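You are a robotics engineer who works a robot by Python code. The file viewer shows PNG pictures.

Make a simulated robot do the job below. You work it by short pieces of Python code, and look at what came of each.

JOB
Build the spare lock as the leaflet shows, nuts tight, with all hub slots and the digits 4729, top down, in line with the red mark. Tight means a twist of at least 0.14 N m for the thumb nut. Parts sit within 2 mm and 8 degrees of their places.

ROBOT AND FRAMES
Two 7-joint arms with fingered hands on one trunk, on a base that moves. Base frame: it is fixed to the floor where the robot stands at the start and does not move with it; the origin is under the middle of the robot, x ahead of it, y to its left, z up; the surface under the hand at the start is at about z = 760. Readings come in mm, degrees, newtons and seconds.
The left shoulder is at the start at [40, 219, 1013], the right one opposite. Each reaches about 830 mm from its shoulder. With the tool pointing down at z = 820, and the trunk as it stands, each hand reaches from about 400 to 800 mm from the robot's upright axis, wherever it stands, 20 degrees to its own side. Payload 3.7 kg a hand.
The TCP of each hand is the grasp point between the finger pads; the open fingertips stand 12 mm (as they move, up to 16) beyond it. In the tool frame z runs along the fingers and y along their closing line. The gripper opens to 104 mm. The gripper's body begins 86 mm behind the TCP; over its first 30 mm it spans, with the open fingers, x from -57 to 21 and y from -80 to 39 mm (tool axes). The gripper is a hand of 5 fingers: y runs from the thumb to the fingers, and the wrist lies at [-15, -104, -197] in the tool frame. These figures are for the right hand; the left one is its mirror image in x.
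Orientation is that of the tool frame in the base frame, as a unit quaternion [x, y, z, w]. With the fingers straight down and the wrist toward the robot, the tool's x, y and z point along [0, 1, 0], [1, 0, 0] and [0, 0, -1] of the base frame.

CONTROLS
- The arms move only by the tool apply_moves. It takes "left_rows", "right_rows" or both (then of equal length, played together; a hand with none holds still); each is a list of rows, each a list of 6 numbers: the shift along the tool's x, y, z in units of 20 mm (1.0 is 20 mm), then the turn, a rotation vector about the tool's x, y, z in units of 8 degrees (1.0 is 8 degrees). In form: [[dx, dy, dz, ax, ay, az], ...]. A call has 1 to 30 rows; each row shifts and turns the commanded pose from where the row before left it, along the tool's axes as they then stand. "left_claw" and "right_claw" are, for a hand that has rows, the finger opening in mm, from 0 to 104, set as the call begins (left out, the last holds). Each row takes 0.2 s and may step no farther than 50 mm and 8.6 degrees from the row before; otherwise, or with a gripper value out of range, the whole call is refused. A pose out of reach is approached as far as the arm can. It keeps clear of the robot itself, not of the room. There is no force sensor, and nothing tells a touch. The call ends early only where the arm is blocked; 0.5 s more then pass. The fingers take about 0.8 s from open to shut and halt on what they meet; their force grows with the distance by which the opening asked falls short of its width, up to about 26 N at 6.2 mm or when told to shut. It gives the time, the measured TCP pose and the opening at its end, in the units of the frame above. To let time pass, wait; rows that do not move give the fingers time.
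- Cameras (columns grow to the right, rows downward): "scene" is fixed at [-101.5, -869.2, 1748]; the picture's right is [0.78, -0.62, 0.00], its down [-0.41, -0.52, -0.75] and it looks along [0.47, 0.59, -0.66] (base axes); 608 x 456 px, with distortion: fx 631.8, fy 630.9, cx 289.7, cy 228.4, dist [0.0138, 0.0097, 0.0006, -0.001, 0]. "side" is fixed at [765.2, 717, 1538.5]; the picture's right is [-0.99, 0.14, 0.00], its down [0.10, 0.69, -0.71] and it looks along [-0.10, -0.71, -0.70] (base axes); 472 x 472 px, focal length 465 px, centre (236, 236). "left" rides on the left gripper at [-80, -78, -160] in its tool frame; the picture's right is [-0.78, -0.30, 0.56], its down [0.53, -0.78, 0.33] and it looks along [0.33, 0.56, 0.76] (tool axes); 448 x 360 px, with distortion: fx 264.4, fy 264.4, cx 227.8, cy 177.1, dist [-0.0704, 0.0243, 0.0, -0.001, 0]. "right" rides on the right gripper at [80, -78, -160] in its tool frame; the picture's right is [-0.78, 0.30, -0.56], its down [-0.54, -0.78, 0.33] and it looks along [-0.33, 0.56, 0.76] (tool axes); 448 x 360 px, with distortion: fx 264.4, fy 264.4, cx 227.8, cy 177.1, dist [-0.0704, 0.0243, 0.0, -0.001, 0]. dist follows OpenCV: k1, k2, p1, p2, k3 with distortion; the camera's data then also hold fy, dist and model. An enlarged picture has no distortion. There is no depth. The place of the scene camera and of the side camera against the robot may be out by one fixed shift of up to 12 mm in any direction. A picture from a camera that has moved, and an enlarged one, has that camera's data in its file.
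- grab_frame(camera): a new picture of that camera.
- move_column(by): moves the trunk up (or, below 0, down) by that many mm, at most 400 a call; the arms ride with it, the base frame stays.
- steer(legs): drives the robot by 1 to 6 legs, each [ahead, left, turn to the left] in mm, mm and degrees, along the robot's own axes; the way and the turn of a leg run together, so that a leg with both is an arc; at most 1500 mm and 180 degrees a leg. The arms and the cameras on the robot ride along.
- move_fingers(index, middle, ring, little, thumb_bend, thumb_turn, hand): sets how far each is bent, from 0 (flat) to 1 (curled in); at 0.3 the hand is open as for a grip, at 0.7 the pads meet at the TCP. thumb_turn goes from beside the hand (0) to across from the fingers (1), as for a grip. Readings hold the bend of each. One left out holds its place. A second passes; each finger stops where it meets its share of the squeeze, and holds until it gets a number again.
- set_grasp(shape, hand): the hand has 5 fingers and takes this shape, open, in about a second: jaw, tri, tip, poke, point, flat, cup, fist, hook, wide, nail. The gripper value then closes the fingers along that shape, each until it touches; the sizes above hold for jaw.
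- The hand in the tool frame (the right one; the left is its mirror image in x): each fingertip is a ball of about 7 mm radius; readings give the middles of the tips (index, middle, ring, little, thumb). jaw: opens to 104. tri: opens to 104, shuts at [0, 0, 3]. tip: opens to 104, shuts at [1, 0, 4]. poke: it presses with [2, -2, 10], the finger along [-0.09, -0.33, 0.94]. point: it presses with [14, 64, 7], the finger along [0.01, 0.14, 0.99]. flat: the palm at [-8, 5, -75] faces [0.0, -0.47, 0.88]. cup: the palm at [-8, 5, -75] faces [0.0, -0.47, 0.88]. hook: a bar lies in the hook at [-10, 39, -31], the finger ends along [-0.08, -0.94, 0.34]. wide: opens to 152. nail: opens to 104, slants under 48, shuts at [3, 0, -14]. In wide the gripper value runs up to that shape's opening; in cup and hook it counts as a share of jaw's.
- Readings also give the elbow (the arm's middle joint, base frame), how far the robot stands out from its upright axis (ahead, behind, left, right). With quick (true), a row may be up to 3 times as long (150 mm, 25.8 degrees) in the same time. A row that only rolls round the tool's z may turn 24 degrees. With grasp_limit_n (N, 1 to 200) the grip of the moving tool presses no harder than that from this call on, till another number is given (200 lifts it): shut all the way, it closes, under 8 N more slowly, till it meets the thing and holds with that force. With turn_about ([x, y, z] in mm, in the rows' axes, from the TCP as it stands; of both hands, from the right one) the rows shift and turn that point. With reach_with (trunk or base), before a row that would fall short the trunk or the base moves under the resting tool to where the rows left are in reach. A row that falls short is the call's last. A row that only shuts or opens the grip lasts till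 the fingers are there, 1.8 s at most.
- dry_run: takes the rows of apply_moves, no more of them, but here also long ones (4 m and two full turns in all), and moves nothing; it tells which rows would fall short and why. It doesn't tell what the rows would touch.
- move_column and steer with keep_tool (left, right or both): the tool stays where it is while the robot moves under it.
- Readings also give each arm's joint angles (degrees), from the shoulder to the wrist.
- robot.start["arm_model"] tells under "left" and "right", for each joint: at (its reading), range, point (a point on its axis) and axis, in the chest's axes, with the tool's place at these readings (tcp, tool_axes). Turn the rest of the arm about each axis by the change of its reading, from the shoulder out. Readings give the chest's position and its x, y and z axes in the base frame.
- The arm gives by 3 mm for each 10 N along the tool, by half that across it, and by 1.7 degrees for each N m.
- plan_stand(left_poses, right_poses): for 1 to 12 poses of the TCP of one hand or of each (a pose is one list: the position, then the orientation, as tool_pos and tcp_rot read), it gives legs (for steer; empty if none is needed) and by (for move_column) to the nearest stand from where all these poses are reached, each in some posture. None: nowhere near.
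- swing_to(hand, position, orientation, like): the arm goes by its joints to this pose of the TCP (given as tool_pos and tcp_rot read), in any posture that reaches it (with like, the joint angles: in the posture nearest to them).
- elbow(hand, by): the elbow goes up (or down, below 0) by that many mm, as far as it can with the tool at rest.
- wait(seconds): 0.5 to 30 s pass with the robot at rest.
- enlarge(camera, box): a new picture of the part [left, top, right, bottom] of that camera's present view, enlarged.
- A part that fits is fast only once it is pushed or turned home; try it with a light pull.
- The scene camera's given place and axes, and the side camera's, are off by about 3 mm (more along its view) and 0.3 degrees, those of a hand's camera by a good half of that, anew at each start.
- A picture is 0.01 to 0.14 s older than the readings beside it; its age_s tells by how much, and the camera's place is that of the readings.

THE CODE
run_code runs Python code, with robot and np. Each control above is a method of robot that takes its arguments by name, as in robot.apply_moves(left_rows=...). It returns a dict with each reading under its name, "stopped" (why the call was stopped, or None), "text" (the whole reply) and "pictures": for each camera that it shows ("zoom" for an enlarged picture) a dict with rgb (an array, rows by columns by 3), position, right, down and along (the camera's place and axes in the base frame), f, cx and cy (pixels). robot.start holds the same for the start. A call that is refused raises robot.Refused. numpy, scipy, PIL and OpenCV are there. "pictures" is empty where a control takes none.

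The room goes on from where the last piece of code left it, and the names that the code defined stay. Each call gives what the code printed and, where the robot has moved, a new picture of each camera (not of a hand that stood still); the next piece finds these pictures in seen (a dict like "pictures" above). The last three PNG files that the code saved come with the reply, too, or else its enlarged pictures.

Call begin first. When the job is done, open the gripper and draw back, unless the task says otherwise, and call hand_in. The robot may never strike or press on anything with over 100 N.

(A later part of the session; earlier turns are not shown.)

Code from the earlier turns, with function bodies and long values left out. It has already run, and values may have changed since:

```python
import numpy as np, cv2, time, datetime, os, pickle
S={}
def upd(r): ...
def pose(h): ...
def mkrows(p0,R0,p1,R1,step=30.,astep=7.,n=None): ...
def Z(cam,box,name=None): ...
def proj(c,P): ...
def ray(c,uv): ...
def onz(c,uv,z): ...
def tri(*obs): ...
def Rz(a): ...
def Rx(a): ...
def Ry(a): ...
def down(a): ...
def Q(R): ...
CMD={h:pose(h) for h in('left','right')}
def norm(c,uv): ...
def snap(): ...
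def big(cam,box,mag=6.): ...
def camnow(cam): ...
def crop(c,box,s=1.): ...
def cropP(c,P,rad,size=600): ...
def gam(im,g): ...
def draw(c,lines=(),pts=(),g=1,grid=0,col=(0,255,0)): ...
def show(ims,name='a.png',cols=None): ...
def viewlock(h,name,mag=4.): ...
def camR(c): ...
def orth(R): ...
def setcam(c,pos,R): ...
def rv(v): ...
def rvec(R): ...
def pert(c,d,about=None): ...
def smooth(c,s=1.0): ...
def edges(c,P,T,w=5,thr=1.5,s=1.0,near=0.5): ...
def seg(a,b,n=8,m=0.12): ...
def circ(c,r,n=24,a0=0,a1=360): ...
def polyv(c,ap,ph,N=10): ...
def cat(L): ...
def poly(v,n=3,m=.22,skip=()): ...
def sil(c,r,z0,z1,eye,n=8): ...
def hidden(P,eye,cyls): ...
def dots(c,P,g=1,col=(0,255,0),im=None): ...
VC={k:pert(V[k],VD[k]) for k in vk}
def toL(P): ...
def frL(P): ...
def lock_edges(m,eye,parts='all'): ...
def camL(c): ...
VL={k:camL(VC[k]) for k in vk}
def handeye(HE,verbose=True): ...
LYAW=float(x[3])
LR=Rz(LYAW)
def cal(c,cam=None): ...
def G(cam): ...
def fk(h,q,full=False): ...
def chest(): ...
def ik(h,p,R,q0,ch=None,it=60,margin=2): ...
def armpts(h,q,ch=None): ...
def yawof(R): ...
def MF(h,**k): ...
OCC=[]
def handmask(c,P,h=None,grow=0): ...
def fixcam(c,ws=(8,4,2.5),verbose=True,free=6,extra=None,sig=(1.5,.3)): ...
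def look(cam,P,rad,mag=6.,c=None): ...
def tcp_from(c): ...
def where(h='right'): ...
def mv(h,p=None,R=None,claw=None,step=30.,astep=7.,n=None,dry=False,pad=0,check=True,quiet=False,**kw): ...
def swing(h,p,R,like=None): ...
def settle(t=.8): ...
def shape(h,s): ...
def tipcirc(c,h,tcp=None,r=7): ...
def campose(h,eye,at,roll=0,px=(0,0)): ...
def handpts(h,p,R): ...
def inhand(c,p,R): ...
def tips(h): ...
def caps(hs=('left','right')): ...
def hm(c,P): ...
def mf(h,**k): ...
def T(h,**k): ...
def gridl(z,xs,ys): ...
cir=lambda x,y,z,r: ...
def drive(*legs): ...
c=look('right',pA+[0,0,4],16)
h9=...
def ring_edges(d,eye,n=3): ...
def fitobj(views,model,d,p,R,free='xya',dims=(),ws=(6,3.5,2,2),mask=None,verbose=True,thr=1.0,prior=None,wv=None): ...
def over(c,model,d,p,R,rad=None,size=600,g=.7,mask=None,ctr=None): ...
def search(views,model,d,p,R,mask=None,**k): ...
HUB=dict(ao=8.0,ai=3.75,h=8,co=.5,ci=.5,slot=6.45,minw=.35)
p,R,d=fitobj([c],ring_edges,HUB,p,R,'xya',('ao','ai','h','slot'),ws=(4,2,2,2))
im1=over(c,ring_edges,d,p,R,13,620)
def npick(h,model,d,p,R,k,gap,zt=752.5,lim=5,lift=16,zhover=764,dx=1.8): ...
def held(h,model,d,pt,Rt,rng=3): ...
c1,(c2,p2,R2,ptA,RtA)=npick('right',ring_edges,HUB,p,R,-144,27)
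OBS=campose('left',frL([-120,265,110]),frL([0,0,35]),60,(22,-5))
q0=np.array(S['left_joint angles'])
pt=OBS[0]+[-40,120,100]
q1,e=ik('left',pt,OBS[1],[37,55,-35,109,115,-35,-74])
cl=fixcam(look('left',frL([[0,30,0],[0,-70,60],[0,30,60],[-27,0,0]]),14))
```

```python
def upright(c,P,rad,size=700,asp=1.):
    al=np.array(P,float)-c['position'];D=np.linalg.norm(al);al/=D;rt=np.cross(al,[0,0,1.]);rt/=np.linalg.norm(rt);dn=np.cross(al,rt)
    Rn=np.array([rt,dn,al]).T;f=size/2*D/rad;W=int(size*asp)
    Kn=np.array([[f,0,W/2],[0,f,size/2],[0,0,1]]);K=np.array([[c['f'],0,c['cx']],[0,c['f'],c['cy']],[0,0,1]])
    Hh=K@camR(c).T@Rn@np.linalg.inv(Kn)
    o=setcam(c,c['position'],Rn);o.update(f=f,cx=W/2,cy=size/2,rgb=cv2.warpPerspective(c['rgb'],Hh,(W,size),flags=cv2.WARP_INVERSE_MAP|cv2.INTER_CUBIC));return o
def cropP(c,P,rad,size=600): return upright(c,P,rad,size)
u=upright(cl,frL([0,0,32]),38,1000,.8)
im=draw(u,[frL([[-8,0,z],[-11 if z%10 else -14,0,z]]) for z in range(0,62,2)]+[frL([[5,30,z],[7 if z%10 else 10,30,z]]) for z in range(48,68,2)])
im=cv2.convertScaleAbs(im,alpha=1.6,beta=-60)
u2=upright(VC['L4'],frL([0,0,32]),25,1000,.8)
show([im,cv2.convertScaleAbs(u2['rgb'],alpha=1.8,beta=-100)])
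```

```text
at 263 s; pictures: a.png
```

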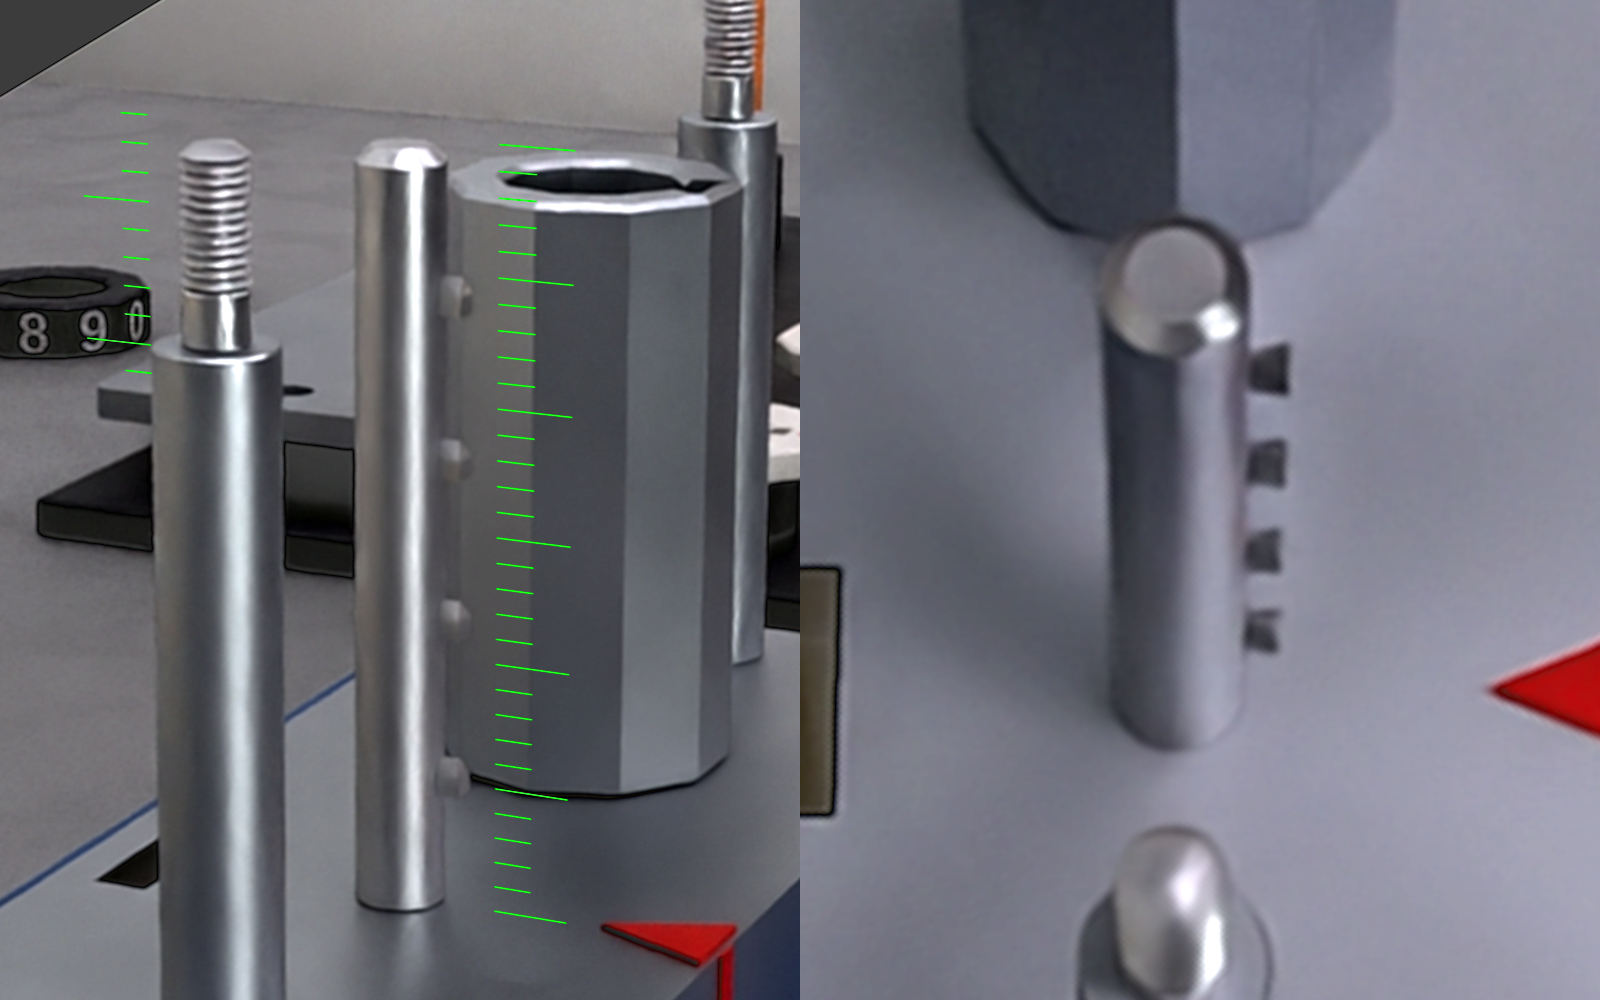

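```python
h10=r'''
LOCKBOX=np.array([[-27,39,0],[27,39,0],[-27,-60,0],[27,-60,0],[0,30,52],[0,-38,52]],float)
def shot(cam,P,rad,box=None,lmag=3.,verbose=False):
    """a sharp picture round P, with the camera's place refined on the lock"""
    c0=G(cam);cl=look(cam,frL(LOCKBOX if box is None else box),3,lmag if cam in('left','right') else 6,c0);cf=fixcam(cl,verbose=verbose)
    if cam in('left','right'):
        c=look(cam,P,rad,6.,c0);c=setcam(c,cf['position'],camR(cf));c['lockpic']=cf
    else:c=cf
    return c
def lockmask(c,P):
    eye=toL(c['position']);cy=[(0,0,3.7,0,59),(0,30,4.7,0,50),(0,-70,4.7,0,50),(0,-38,12.2,0,50),(0,30,2.8,50,63.5),(0,-70,2.8,50,63.5)]+OCC
    PL=toL(P);d=eye-PL;PL=PL+d/np.linalg.norm(d,axis=1)[:,None]*.5
    return ~hidden(PL,eye,cy)&hm(c,P)
HELD={}
def measure(model,d,pt=None,Rt=None,guess=None,cams=('right','left'),rad=None,free='xyzta',ws=(7,4,2,2),srch=True,pic='a.png',h='right',mask=None,ctr=None,**kw):
    """pose of a part near the lock; pt,Rt: its guess in the tool frame, or guess=(p,R) in the base frame"""
    mask=mask or lockmask
    rad=rad or d.get('ao',10)+5;ctr=np.array([0,0,d.get('h',0)/2]) if ctr is None else np.array(ctr,float)
    if guess is None:tp,tR=pose(h);p=tp+tR@pt;R=tR@Rt
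    else:p,R=guess
    vs=[shot(k,p+R@ctr,rad) for k in cams]
    tp,tR=tcp_from(vs[cams.index(h)]) if h in cams else pose(h)
    if guess is None:p=tp+tR@pt;R=tR@Rt
    if srch:p,R=search(vs,model,d,p,R,rng=2.1,step=.7,yaws=[-4,0,4],zs=(-2.8,-2.1,-1.4,-.7,0,.7,1.4,2.1,2.8),mask=mask)
    p,R,_=fitobj(vs,model,d,p,R,free,ws=ws,mask=mask,verbose=False,**kw)
    fitobj(vs,model,d,p,R,free,ws=(2,),mask=mask,verbose=VERB,**kw)
    RL=LR.T@R;pt=tR.T@(p-tp);Rt=tR.T@R
    print('LOCK pos',toL(p),'yaw %.1f'%(yawof(RL)%360),'tilt',RL[:2,2]*57.3,'| tool',pt,'| tcp-cmd',tp-CMD[h][0])
    if pic:show([over(c,model,d,p,R,rad+3,620,mask=mask,ctr=p+R@ctr) for c in vs],pic)
    HELD.update(p=p,R=R,pt=pt,Rt=Rt,vs=vs,model=model,d=d,tp=tp,tR=tR)
    return p,R
VERB=True
def goal(pL,yaw,h='right',rot=True,gain=1.,**kw):
    """move so that the part last measured comes to pL, yaw in the lock frame"""
    p,R=HELD['p'],HELD['R'];pg=frL(pL);Rg=LR@Rz(yaw) if rot else R
    D=Rg@R.T;cp,cR=CMD[h];tp=HELD['tp']
    newtp=pg+D@(tp-p)
    r=mv(h,cp+(newtp-tp),D@cR,**kw)
    HELD.update(p=pg,R=Rg,tp=newtp,tR=D@HELD['tR']);return r
def again(**k):
    return measure(HELD['model'],HELD['d'],HELD['pt'],HELD['Rt'],**k)
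def assume(pt,Rt,h='right'):
    tp,tR=CMD[h];HELD.update(p=tp+tR@pt,R=tR@Rt,tp=tp.copy(),tR=tR.copy(),pt=pt,Rt=Rt)
'''
open('h10.py','w').write(h10);exec(h10)
HUB['h']=8.45
ptA=np.array([2.8,-1.5,-6.]);assume(ptA,RtA)
goal([0,-40,110],144)
goal([0,0,90],144)
goal([0,0,67],144,step=8);settle(1)
measure(ring_edges,HUB,ptA,RtA)
```

```text
right at [498.9 -70.6 888. ] err [-1.   -0.88  0.46] ang [ 0.3  -0.19  0.07] w 11.5 q [  76   29  -61  114   48 -100   63]
right at [495.9 -30.4 867.3] err [-1.08 -0.58 -0.24] ang [ 0.13 -0.04  0.07] w 11.3 q [  75   23  -65  112   43 -101   67]
right at [494.7 -30.1 843.5] err [-2.28 -0.28 -1.04] ang [ 0.13 -0.04  0.23] w 11.3 q [ 73  23 -67 112  41 -98  68]
p [493.55 -27.06 849.23] yaw 150.3 tilt [-1.6  -1.32] {} med 0.32 n [93, 87] in 0.78 sd [0.02 0.02 0.02 0.18 0.18 0.24]
LOCK pos [-1.33  0.21 65.8 ] yaw 146.1 tilt [-1.69 -1.19] | tool [ 3.08 -1.28 -5.51] | tcp-cmd [-1.55 -0.16 -0.73]
at 268 s; pictures: scene, right, side, a.png
```

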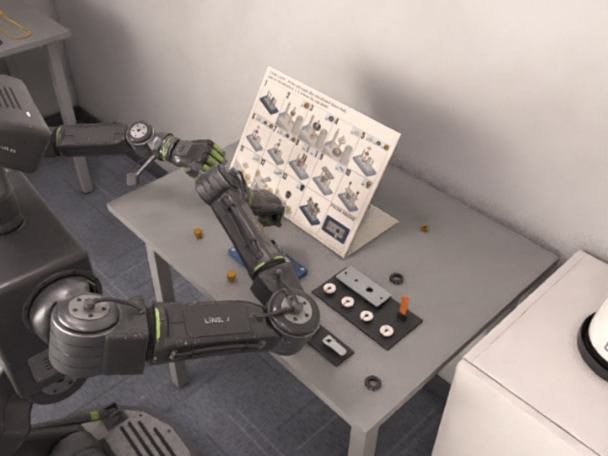

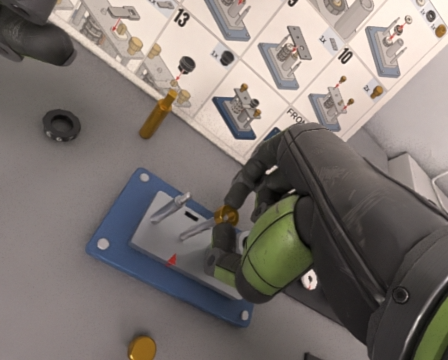

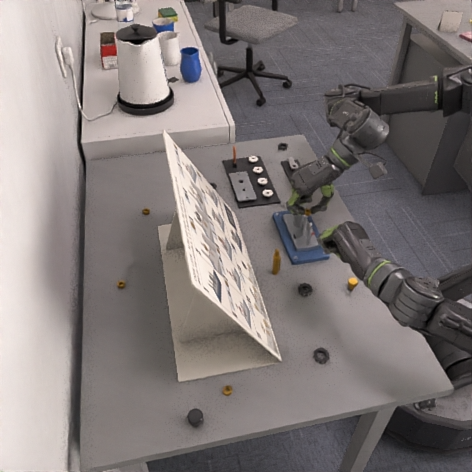

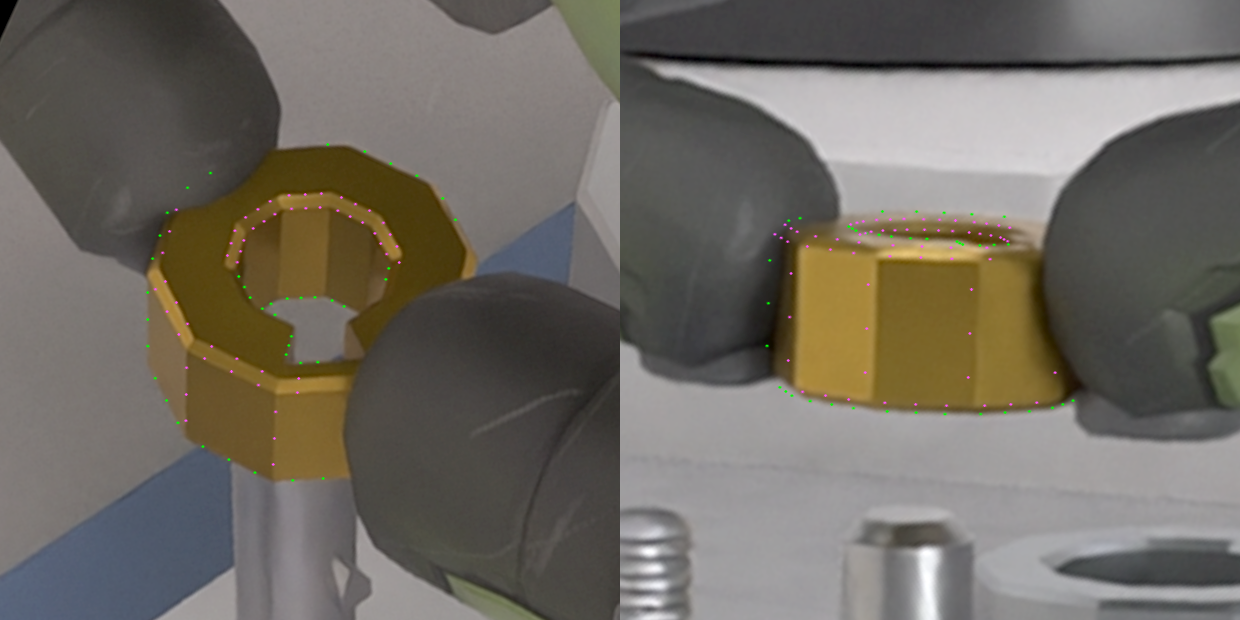

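```python
ims=[]
for c in HELD['vs']:
    cf=c['lockpic'];u=upright(c,frL([0,0,62]),17,600);u3=upright(cf,frL([0,0,62]),17,600)
    m=(u['rgb'].sum(2)>0)&(u3['rgb'].sum(2)>0);m=cv2.erode(m.astype(np.uint8),np.ones((15,15)))
    a=cv2.GaussianBlur(cv2.cvtColor(u['rgb'],cv2.COLOR_RGB2GRAY).astype(np.float32),(0,0),3);b=cv2.GaussianBlur(cv2.cvtColor(u3['rgb'],cv2.COLOR_RGB2GRAY).astype(np.float32),(0,0),2)
    cc,Wm=cv2.findTransformECC(a,b,np.eye(2,3,dtype=np.float32),cv2.MOTION_TRANSLATION,(3,100,1e-6),m,1);print(c['cam'],'shift mm',Wm[:,2]*34/600,cc)
    P,T=sil([0,0],3.5,45,58,toL(c['position']),8);P=np.vstack([P,circ([0,0,59],2.5)[0],circ([0,0,58],3.5)[0]])
    ims+=[dots(u,frL(P)),cv2.resize(dots(cf,cf['fixP']),(600,600*cf['rgb'].shape[0]//cf['rgb'].shape[1]))]
show(ims,cols=2)
```

```text
right shift mm [-0.04  0.04] 0.9939498833560265
left shift mm [ 0.02 -0.12] 0.9797713631376581
at 268 s; pictures: a.png
```

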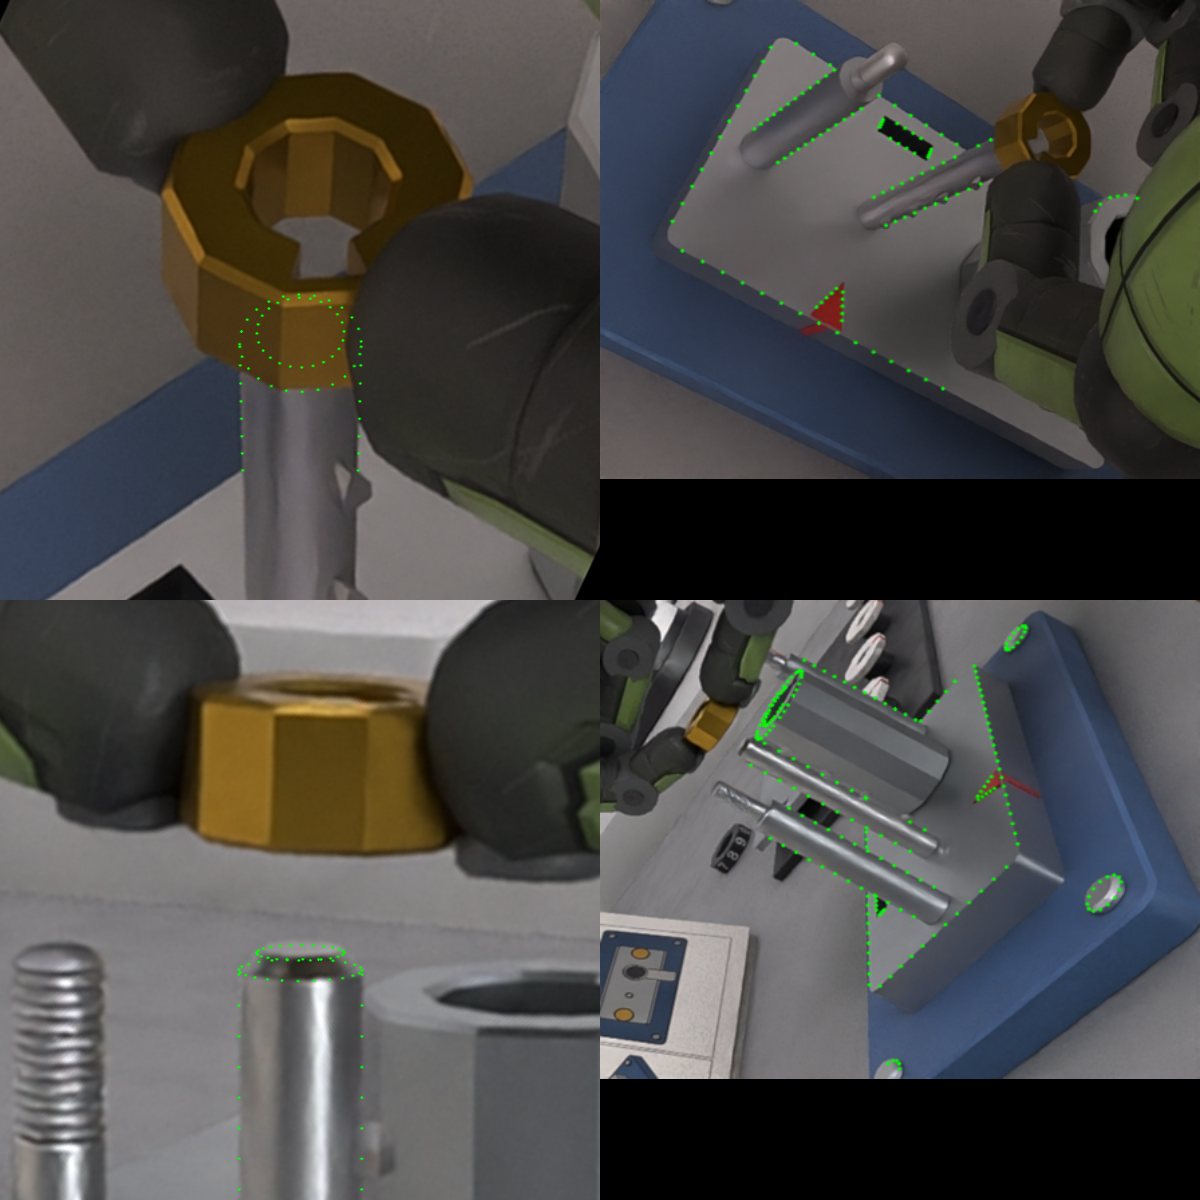

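```python
h9=h9.replace("np.where(fo&d.get('vcrease',True),.5,0)","np.where(fo&d.get('vcrease',True),1.,0)").replace("_search=search\n","")
exec(h9);open('h9.py','w').write(h9)
vs=HELD['vs']
p,R,d=fitobj(vs,ring_edges,HUB,HELD['p'],HELD['R'],'xyzta',ws=(6,5,4,3,2,2),mask=lockmask)
p,R,d=fitobj(vs,ring_edges,HUB,p,R,'xyzta',('ao','ai','h','slot'),ws=(3,2,2),mask=lockmask)
print(toL(p),(LR.T@R)[:2,2]*57.3)
show([over(c,ring_edges,d,p,R,12,800,mask=lockmask) for c in vs])
```

```text
p [493.55 -27.06 849.23] yaw 150.3 tilt [-1.59 -1.32] {} med 0.31 n [93, 88] in 0.78 sd [0.02 0.02 0.02 0.18 0.18 0.23]
p [493.51 -27.01 849.25] yaw 150.3 tilt [-1.46 -1.57] {'ao': 7.98, 'ai': 3.84, 'h': 8.39, 'slot': 6.56} med 0.22 n [92, 83] in 0.83 sd [0.02 0.02 0.03 0.17 0.2  0.23 0.02 0.02 0.03 0.06]
[-1.37  0.26 65.82] [-1.57 -1.46]
at 268 s; pictures: a.png
```

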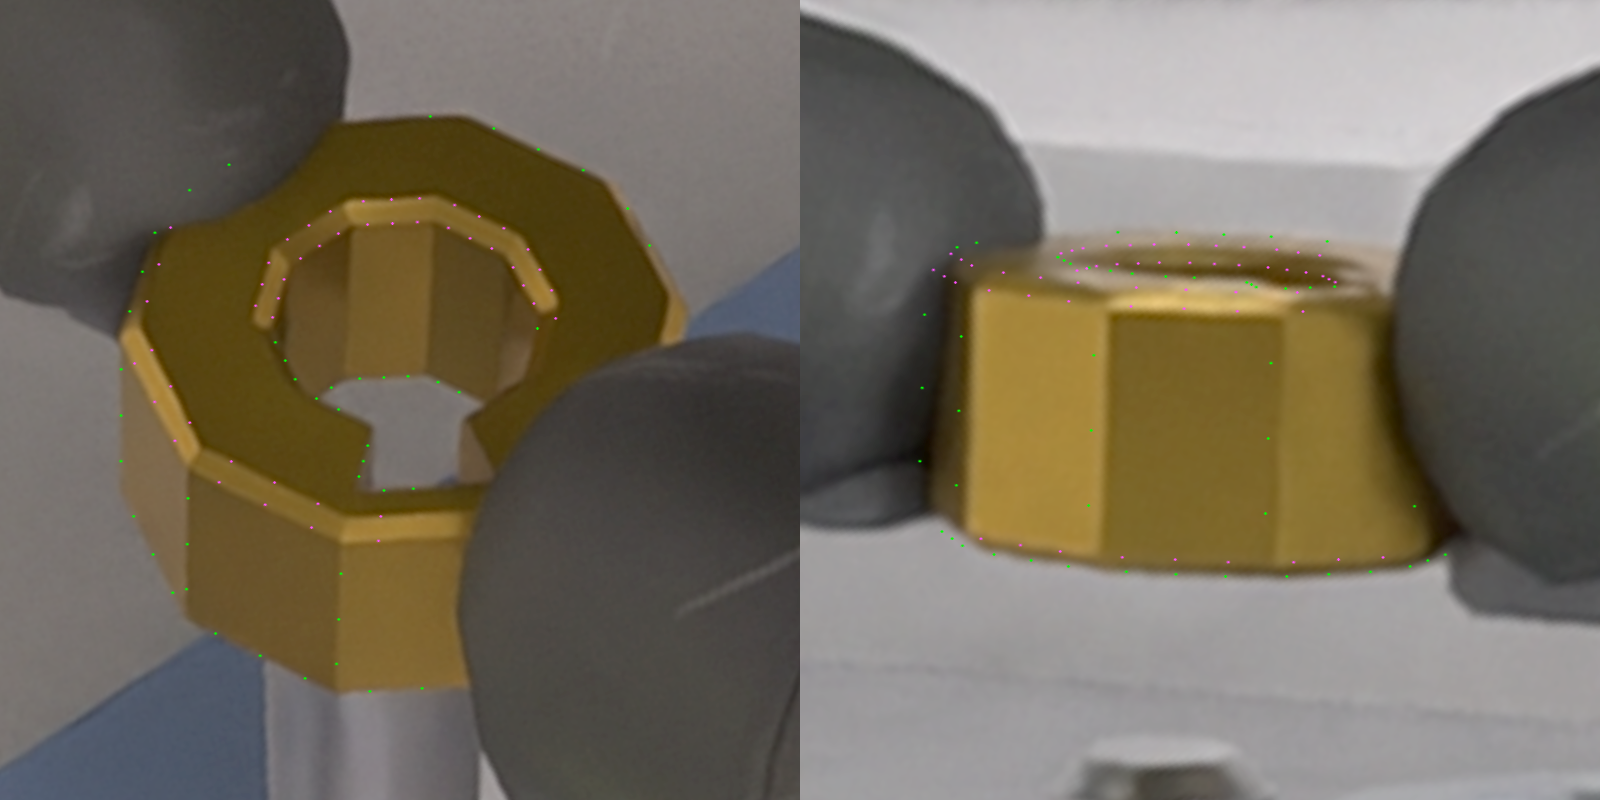

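```python
HUB.update(ai=3.8,h=8.4)
old=HELD['vs'];t=time.time()
again()
print(time.time()-t)
for a,b in zip(old,HELD['vs']):
    u=upright(a,frL([0,0,70]),11,400);u3=upright(b,frL([0,0,70]),11,400)
    A=cv2.cvtColor(u['rgb'],cv2.COLOR_RGB2GRAY).astype(np.float32);B=cv2.cvtColor(u3['rgb'],cv2.COLOR_RGB2GRAY).astype(np.float32)
    cc,Wm=cv2.findTransformECC(A,B,np.eye(2,3,dtype=np.float32),cv2.MOTION_TRANSLATION,(3,100,1e-6),None,5);print(a['cam'],Wm[:,2]*22/400,cc)
```

```text
p [493.46 -27.02 849.27] yaw 150.2 tilt [-1.55 -1.41] {} med 0.24 n [91, 87] in 0.84 sd [0.02 0.02 0.02 0.16 0.18 0.24]
LOCK pos [-1.42  0.26 65.83] yaw 146.0 tilt [-1.65 -1.3 ] | tool [ 3.13 -1.34 -5.6 ] | tcp-cmd [-1.57 -0.17 -0.79]
24.57179045677185
right [0.02 0.05] 0.998010290320732
left [0.01 0.01] 0.9989705293141551
at 268 s; pictures: a.png
```

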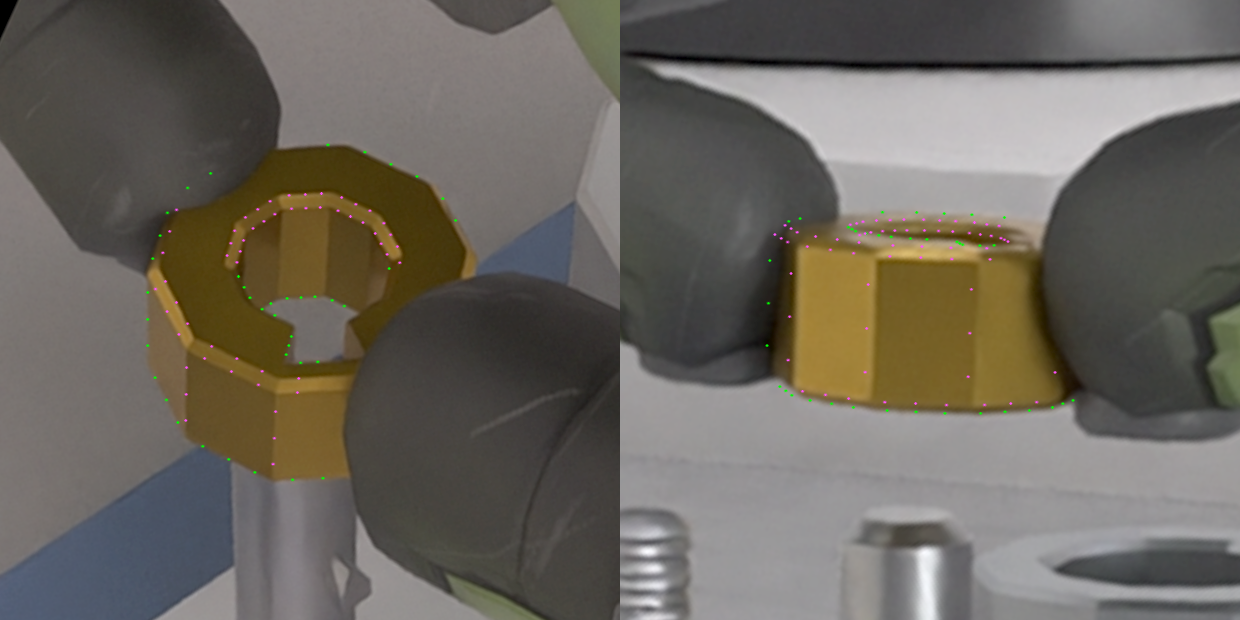

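```python
c=HELD['vs'][0];cf=c['lockpic']
c6=look('right',frL([0,30,52]),14);c6=setcam(c6,cf['position'],camR(cf))
def postP(y,eye): return np.vstack([circ([0,y,50],4.2,30)[0],circ([0,y,49.7],4.5,30)[0],sil([0,y],4.5,35,49,eye,8)[0],sil([0,y],2.5,50,63,eye,8)[0],circ([0,y,63.5],2.0,20)[0]])
ims=[dots(upright(c6,frL([0,30,54]),12,600),frL(postP(30,toL(c6['position']))))]
cf2=HELD['vs'][1]
ims.append(dots(upright(cf2,frL([0,30,54]),12,600),frL(postP(30,toL(cf2['position'])))))
k=VC['R1'];k=setcam(k,frL(VL['R1']['position']),LR@camR(VL['R1']))
ims.append(dots(upright(k,frL([0,30,54]),12,600),frL(postP(30,toL(k['position'])))))
show(ims)
c0=G('right');print(cf['position']-c0['position'],rvec(camR(cf)@camR(c0).T))
c0=G('left');print(cf2['position']-c0['position'],rvec(camR(cf2)@camR(c0).T))
for v in HELD['vs']:
    fitobj([v],ring_edges,HUB,HELD['p'],HELD['R'],'xyzta',ws=(6,5,4,3,2,2),mask=lockmask)
```

```text
[-0.59 -0.43  0.22] [ 0.01 -0.01  0.04]
[-1.2  -0.2  -2.24] [-0.01 -0.28  0.04]
p [493.35 -26.96 849.44] yaw 150.1 tilt [-1.49 -1.3 ] {} med 0.15 n [91] in 0.95 sd [0.17 0.11 0.25 0.21 0.24 0.22]
p [494.56 -28.92 848.79] yaw 152.8 tilt [-1.48 -2.87] {} med 0.39 n [90] in 0.75 sd [0.63 1.1  0.17 0.32 0.38 0.67]
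at 268 s; pictures: a.png
```

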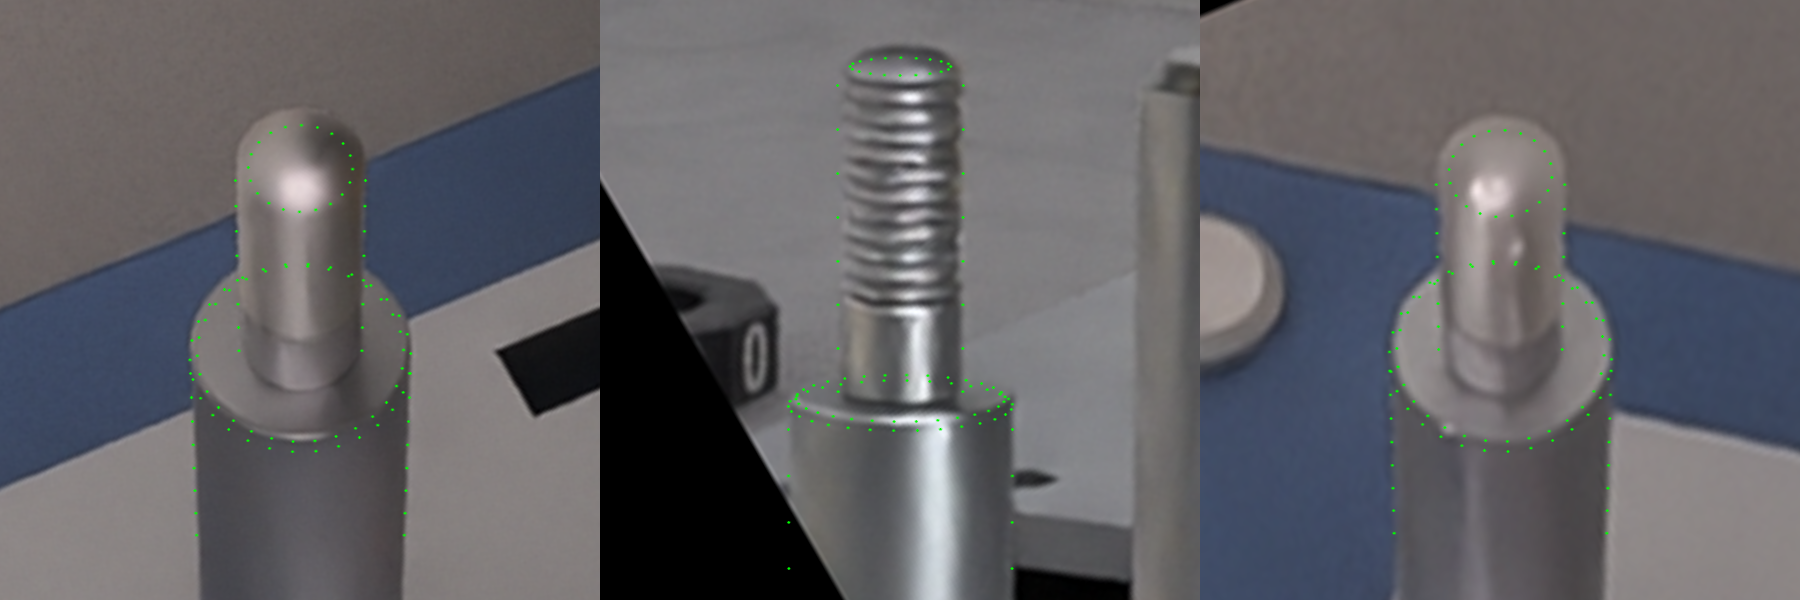

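```python
print([v['age_s'] for v in HELD['vs']])
settle(2)
again(cams=('right','left','side'))
print([v['age_s'] for v in HELD['vs']])
for v in HELD['vs']:
    p,R,_=fitobj([v],ring_edges,HUB,HELD['p'],HELD['R'],'xyz',ws=(6,5,4,3,2,2),mask=lockmask,prior=lambda pp,RR:np.array([(pp-HELD['p'])@v['along']*10]));print(toL(p))
```

```text
[0.029, 0.032]
p [493.5  -27.05 849.32] yaw 150.3 tilt [-1.41 -1.32] {} med 0.37 n [92, 86, 41] in 0.76 sd [0.02 0.02 0.02 0.18 0.19 0.28]
LOCK pos [-1.39  0.22 65.89] yaw 146.1 tilt [-1.51 -1.18] | tool [ 3.09 -1.34 -5.57] | tcp-cmd [-1.55 -0.16 -0.69]
[0.033, 0.036, 0.094]
p [493.5  -27.05 849.34] yaw 150.3 tilt [-1.42 -1.29] {} med 0.16 n [92] in 0.96 sd [0.03 0.02 0.04]
[-1.38  0.23 65.91]
p [493.27 -27.28 849.28] yaw 150.3 tilt [-1.42 -1.29] {} med 0.33 n [86] in 0.83 sd [0.04 0.05 0.02]
[-1.63  0.02 65.85]
p [493.02 -27.17 849.51] yaw 150.3 tilt [-1.42 -1.29] {} med 0.36 n [51] in 0.89 sd [0.08 0.06 0.05]
[-1.87  0.14 66.08]
at 270 s; pictures: scene, side, a.png
```

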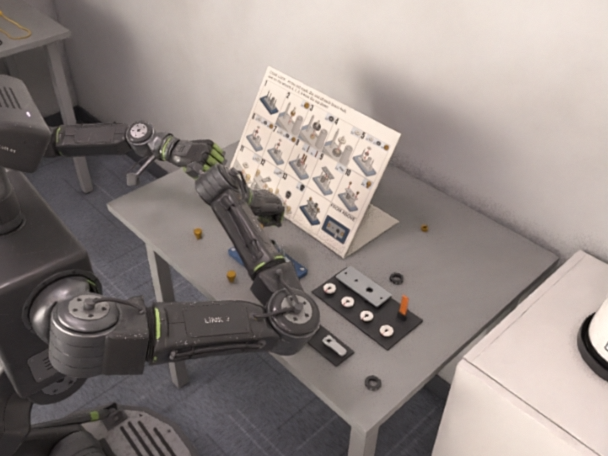

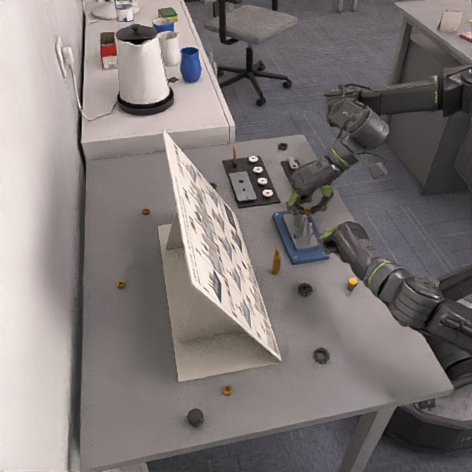

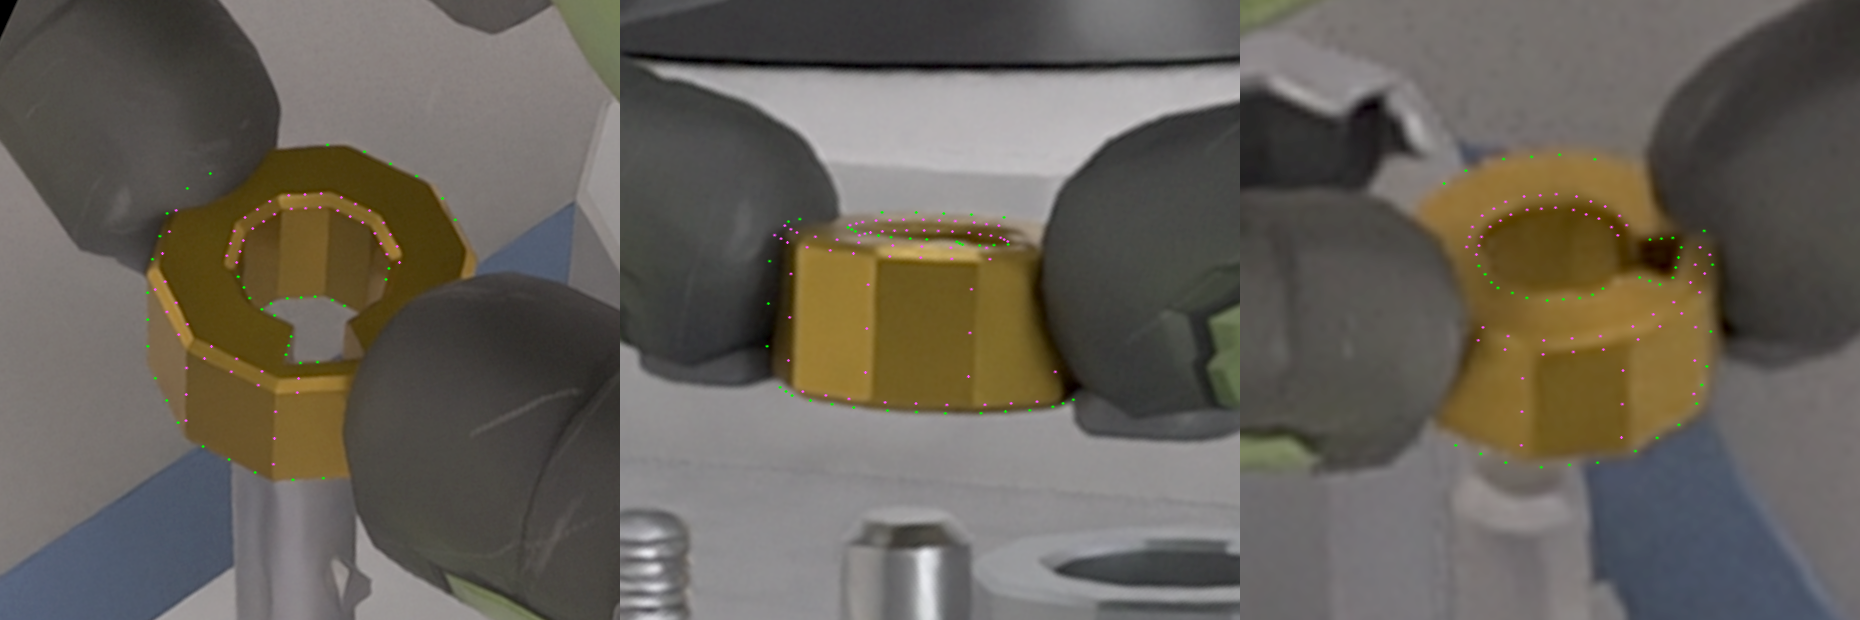

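```python
VERB=False
goal([.2,0,61.5],144,step=3);settle(1)
again()
```

```text
right at [497.7 -30.4 839.7] err [-0.63 -0.29 -0.47] ang [0.32 0.17 0.4 ] w 11.3 q [  73   22  -67  110   42 -100   68]
LOCK pos [ 0.42 -0.22 62.69] yaw 147.4 tilt [ 2.01 -0.73] | tool [ 3.02 -1.31 -5.8 ] | tcp-cmd [-1.34 -0.29  0.26]
at 272 s; pictures: scene, right, side, a.png
```

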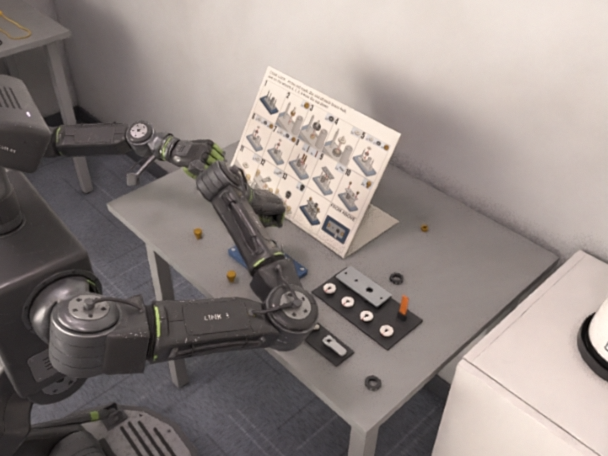

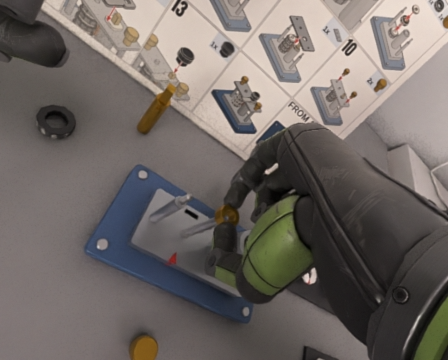

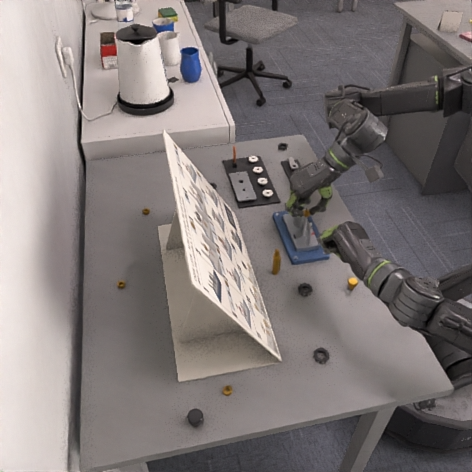

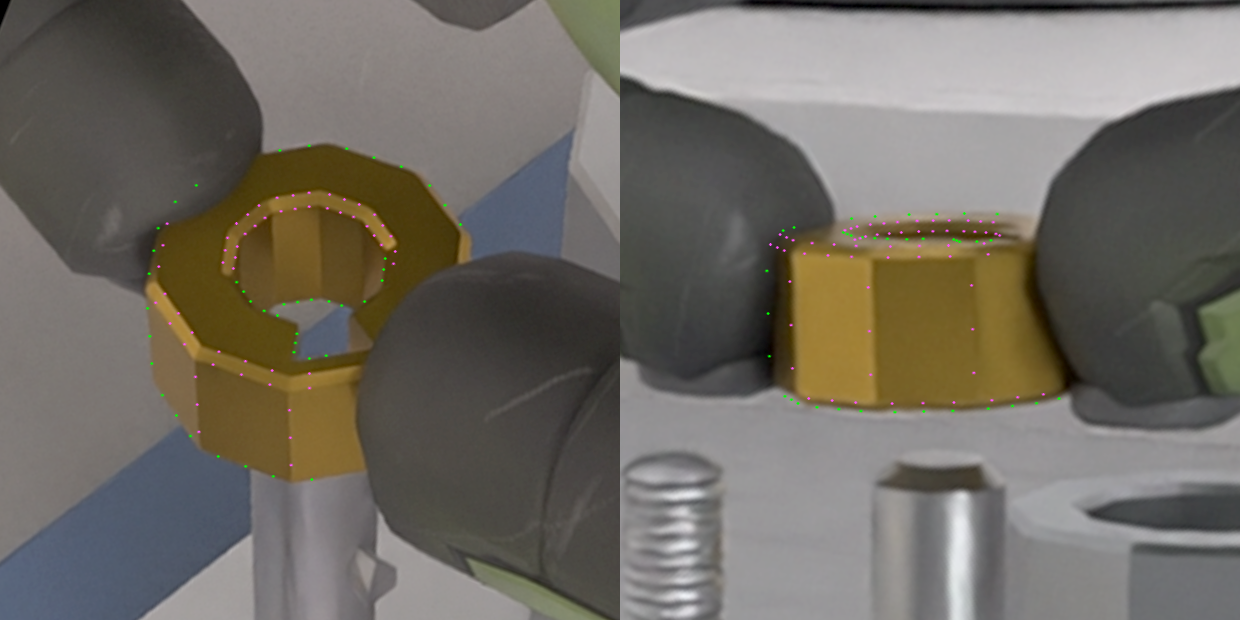

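```python
goal([.2,0,60.5],146,step=3);settle(.6)
goal([.2,0,56.5],146,step=1.5);settle(.8)
again();tips('right')
```

```text
right at [497.6 -30.2 838.4] err [-0.62 -0.19  0.33] ang [0.03 0.23 0.18] w 11.8 q [  73   22  -69  111   38 -101   70]
right at [497.7 -30.7 832.4] err [-0.52 -0.69 -1.67] ang [0.11 0.15 0.19] w 11.7 q [  73   22  -69  111   38 -101   71]
LOCK pos [ 0.17  0.17 56.02] yaw 145.9 tilt [0.55 1.19] | tool [ 3.02 -1.56 -6.38] | tcp-cmd [-1.09 -0.16 -0.77]
w 11.7 index [4.0, 12.8, -14.0] thumb [2.0, -15.0, -14.1] bend [0.74, 1.0, 1.0, 1.0, 0.5, 1.0]
at 275 s; pictures: scene, right, side, a.png
```

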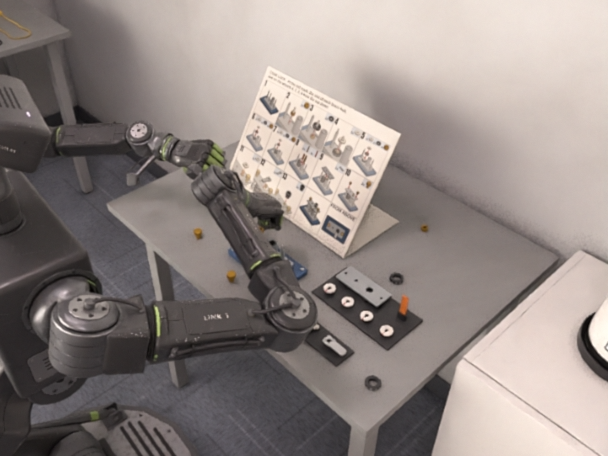

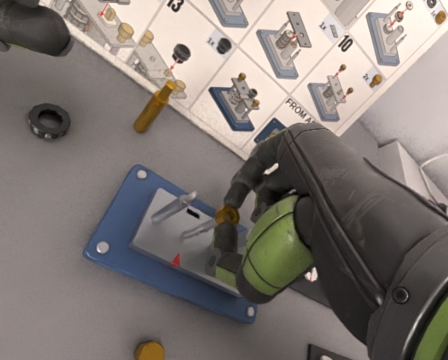

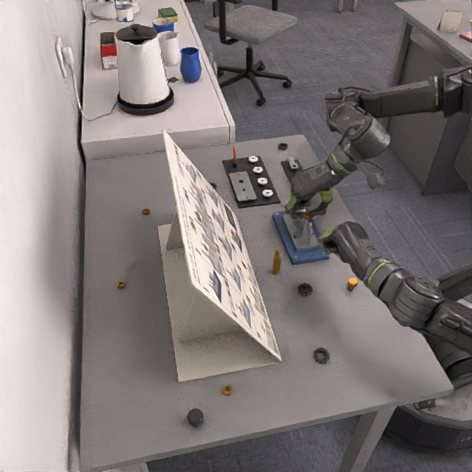

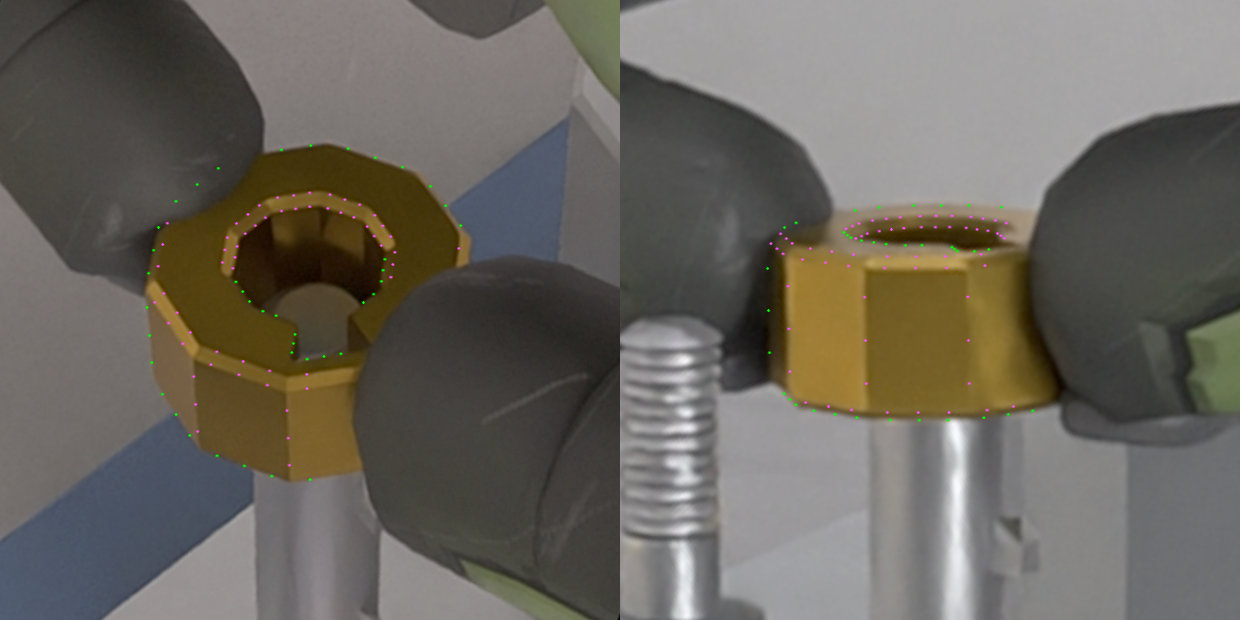

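```python
def dz(v,h='right',step=2.,quiet=True):
    r=mv(h,CMD[h][0]+[0,0,v],step=step,quiet=quiet)
    for k in('p','tp'):
        if k in HELD:HELD[k]=HELD[k]+[0,0,v]
    return r
dz(-5.8);settle(.5)
mv('right',claw=28,grasp_limit_n=200);settle(.5)
dz(60,step=15)
def okhand(h,b=.56):
    mf(h,index=.45,thumb_bend=.45,thumb_turn=.95,middle=.14,ring=.14,little=.14)
    for i in range(4):
        if max(S[h+'_bend'][1:4])>.18: mf(h,middle=.14,ring=.14,little=.14)
    mf(h,index=b,thumb_bend=b,thumb_turn=.95);mf(h,index=b,thumb_bend=b,thumb_turn=.95);tips(h)
okhand('right',.6)
mv('right',frL([0,-6,90]),down(LYAW+2));settle()
p,R=measure(ring_edges,HUB,guess=(frL([0,0,49.6]),LR@Rz(146)))
```

```text
right at [497.8 -29.9 827.9] err [-0.42  0.11 -0.37] ang [0.11 0.15 0.19] w 28.0 q [  72   22  -69  111   37 -100   71]
w 26.1 index [6.6, 20.0, 3.9] thumb [7.4, -20.9, 3.9] bend [0.6, 0.14, 0.14, 0.15, 0.62, 0.96]
right at [495.2 -33.7 874.7] err [-0.13 -0.54  1.27] ang [ 0.09 -0.08  0.14] w 26.1 q [  77   23  -64  110   48 -100   66]
LOCK pos [-0.41 -0.08 49.07] yaw 145.0 tilt [ 4.51 -0.62] | tool [ 5.93  1.76 41.22] | tcp-cmd [-2.26 -0.13  0.29]
at 289 s; pictures: scene, right, side, a.png
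```

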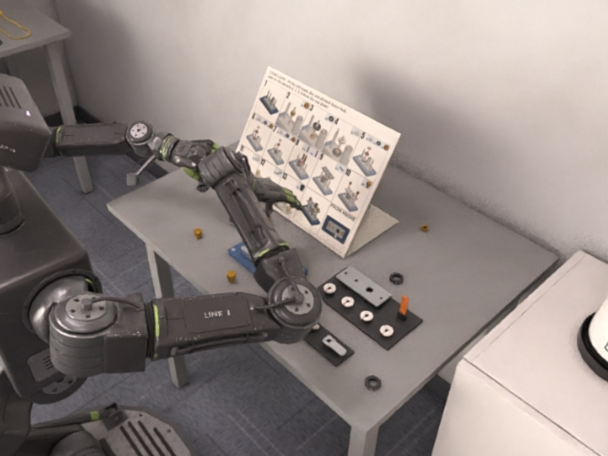

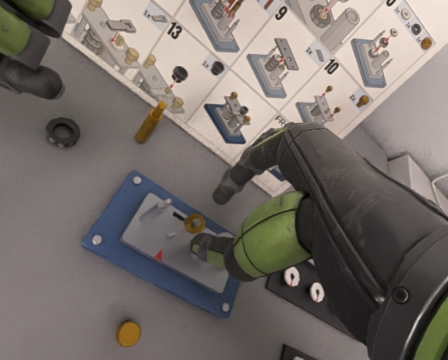

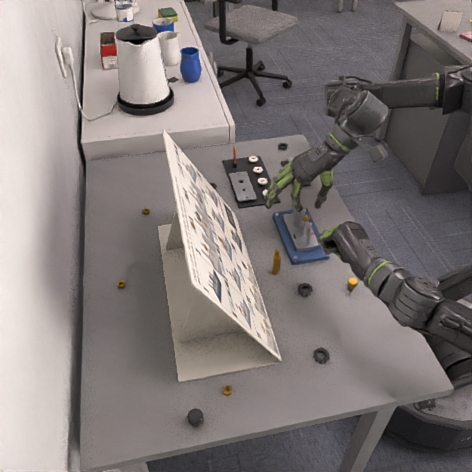

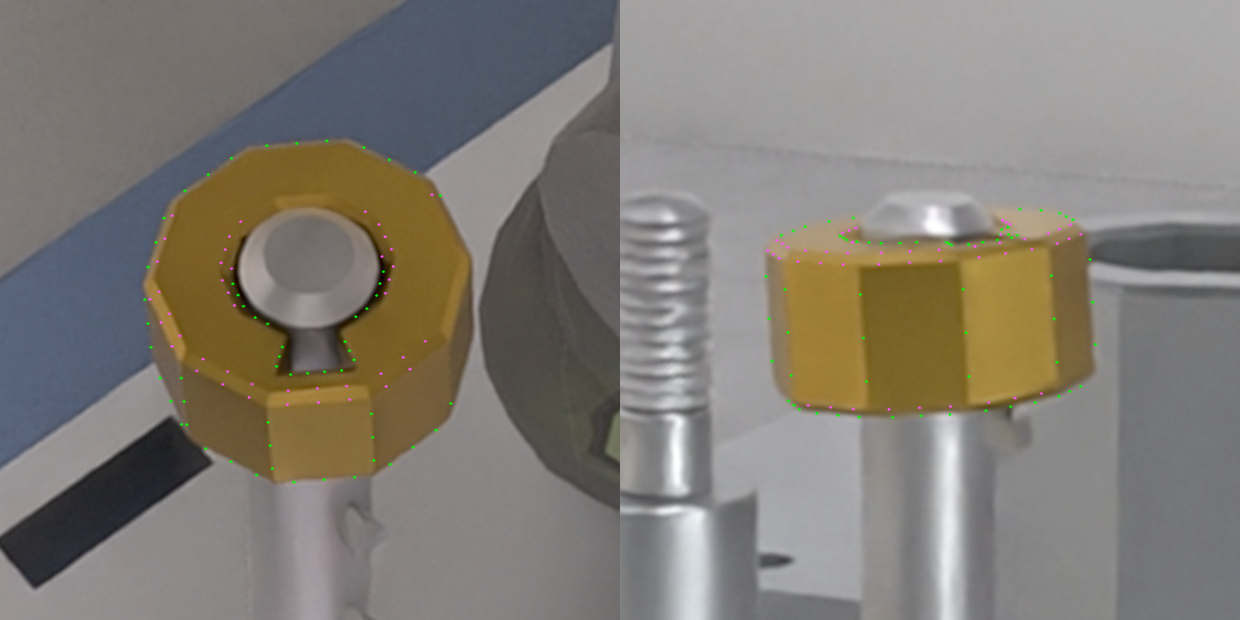

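```python
PIN=np.array([6.7,-.4,3.8])
def pinchto(P,R,h='right',**k):
    """bring the pinch centre to the base point P; uses the last measured tcp"""
    pin=PIN*[1 if h=='right' else -1,1,1];tp=np.array(P)-R@pin
    r=mv(h,CMD[h][0]+(tp-HELD['tp']),R,**k);HELD['tp']=tp;HELD['tR']=R;return r
pinchto(frL([0,0,62]),down(LYAW+1),step=8,grasp_limit_n=8)
pinchto(frL([0,0,53.9]),down(LYAW+1),step=4);settle()
p,R=measure(ring_edges,HUB,guess=(p,R),pic='b.png')
print(toL(HELD['tp']+HELD['tR']@PIN))
```

```text
right at [497.8 -34.2 850.2] err [-0.36 -0.52  1.25] ang [ 0.08 -0.08  0.09] w 27.4 q [ 74  24 -66 110  45 -99  67]
right at [497.  -34.4 842. ] err [-1.16 -0.72  1.15] ang [0.   0.   0.09] w 27.4 q [ 74  24 -67 110  44 -98  67]
LOCK pos [ 0.8  -1.31 48.9 ] yaw 145.6 tilt [ 2.4  -1.33] | tool [ 5.95 -0.61  9.63] | tcp-cmd [-1.65 -0.81  1.04]
[ 0.7  -0.66 54.74]
at 292 s; pictures: scene, right, side, b.png
```

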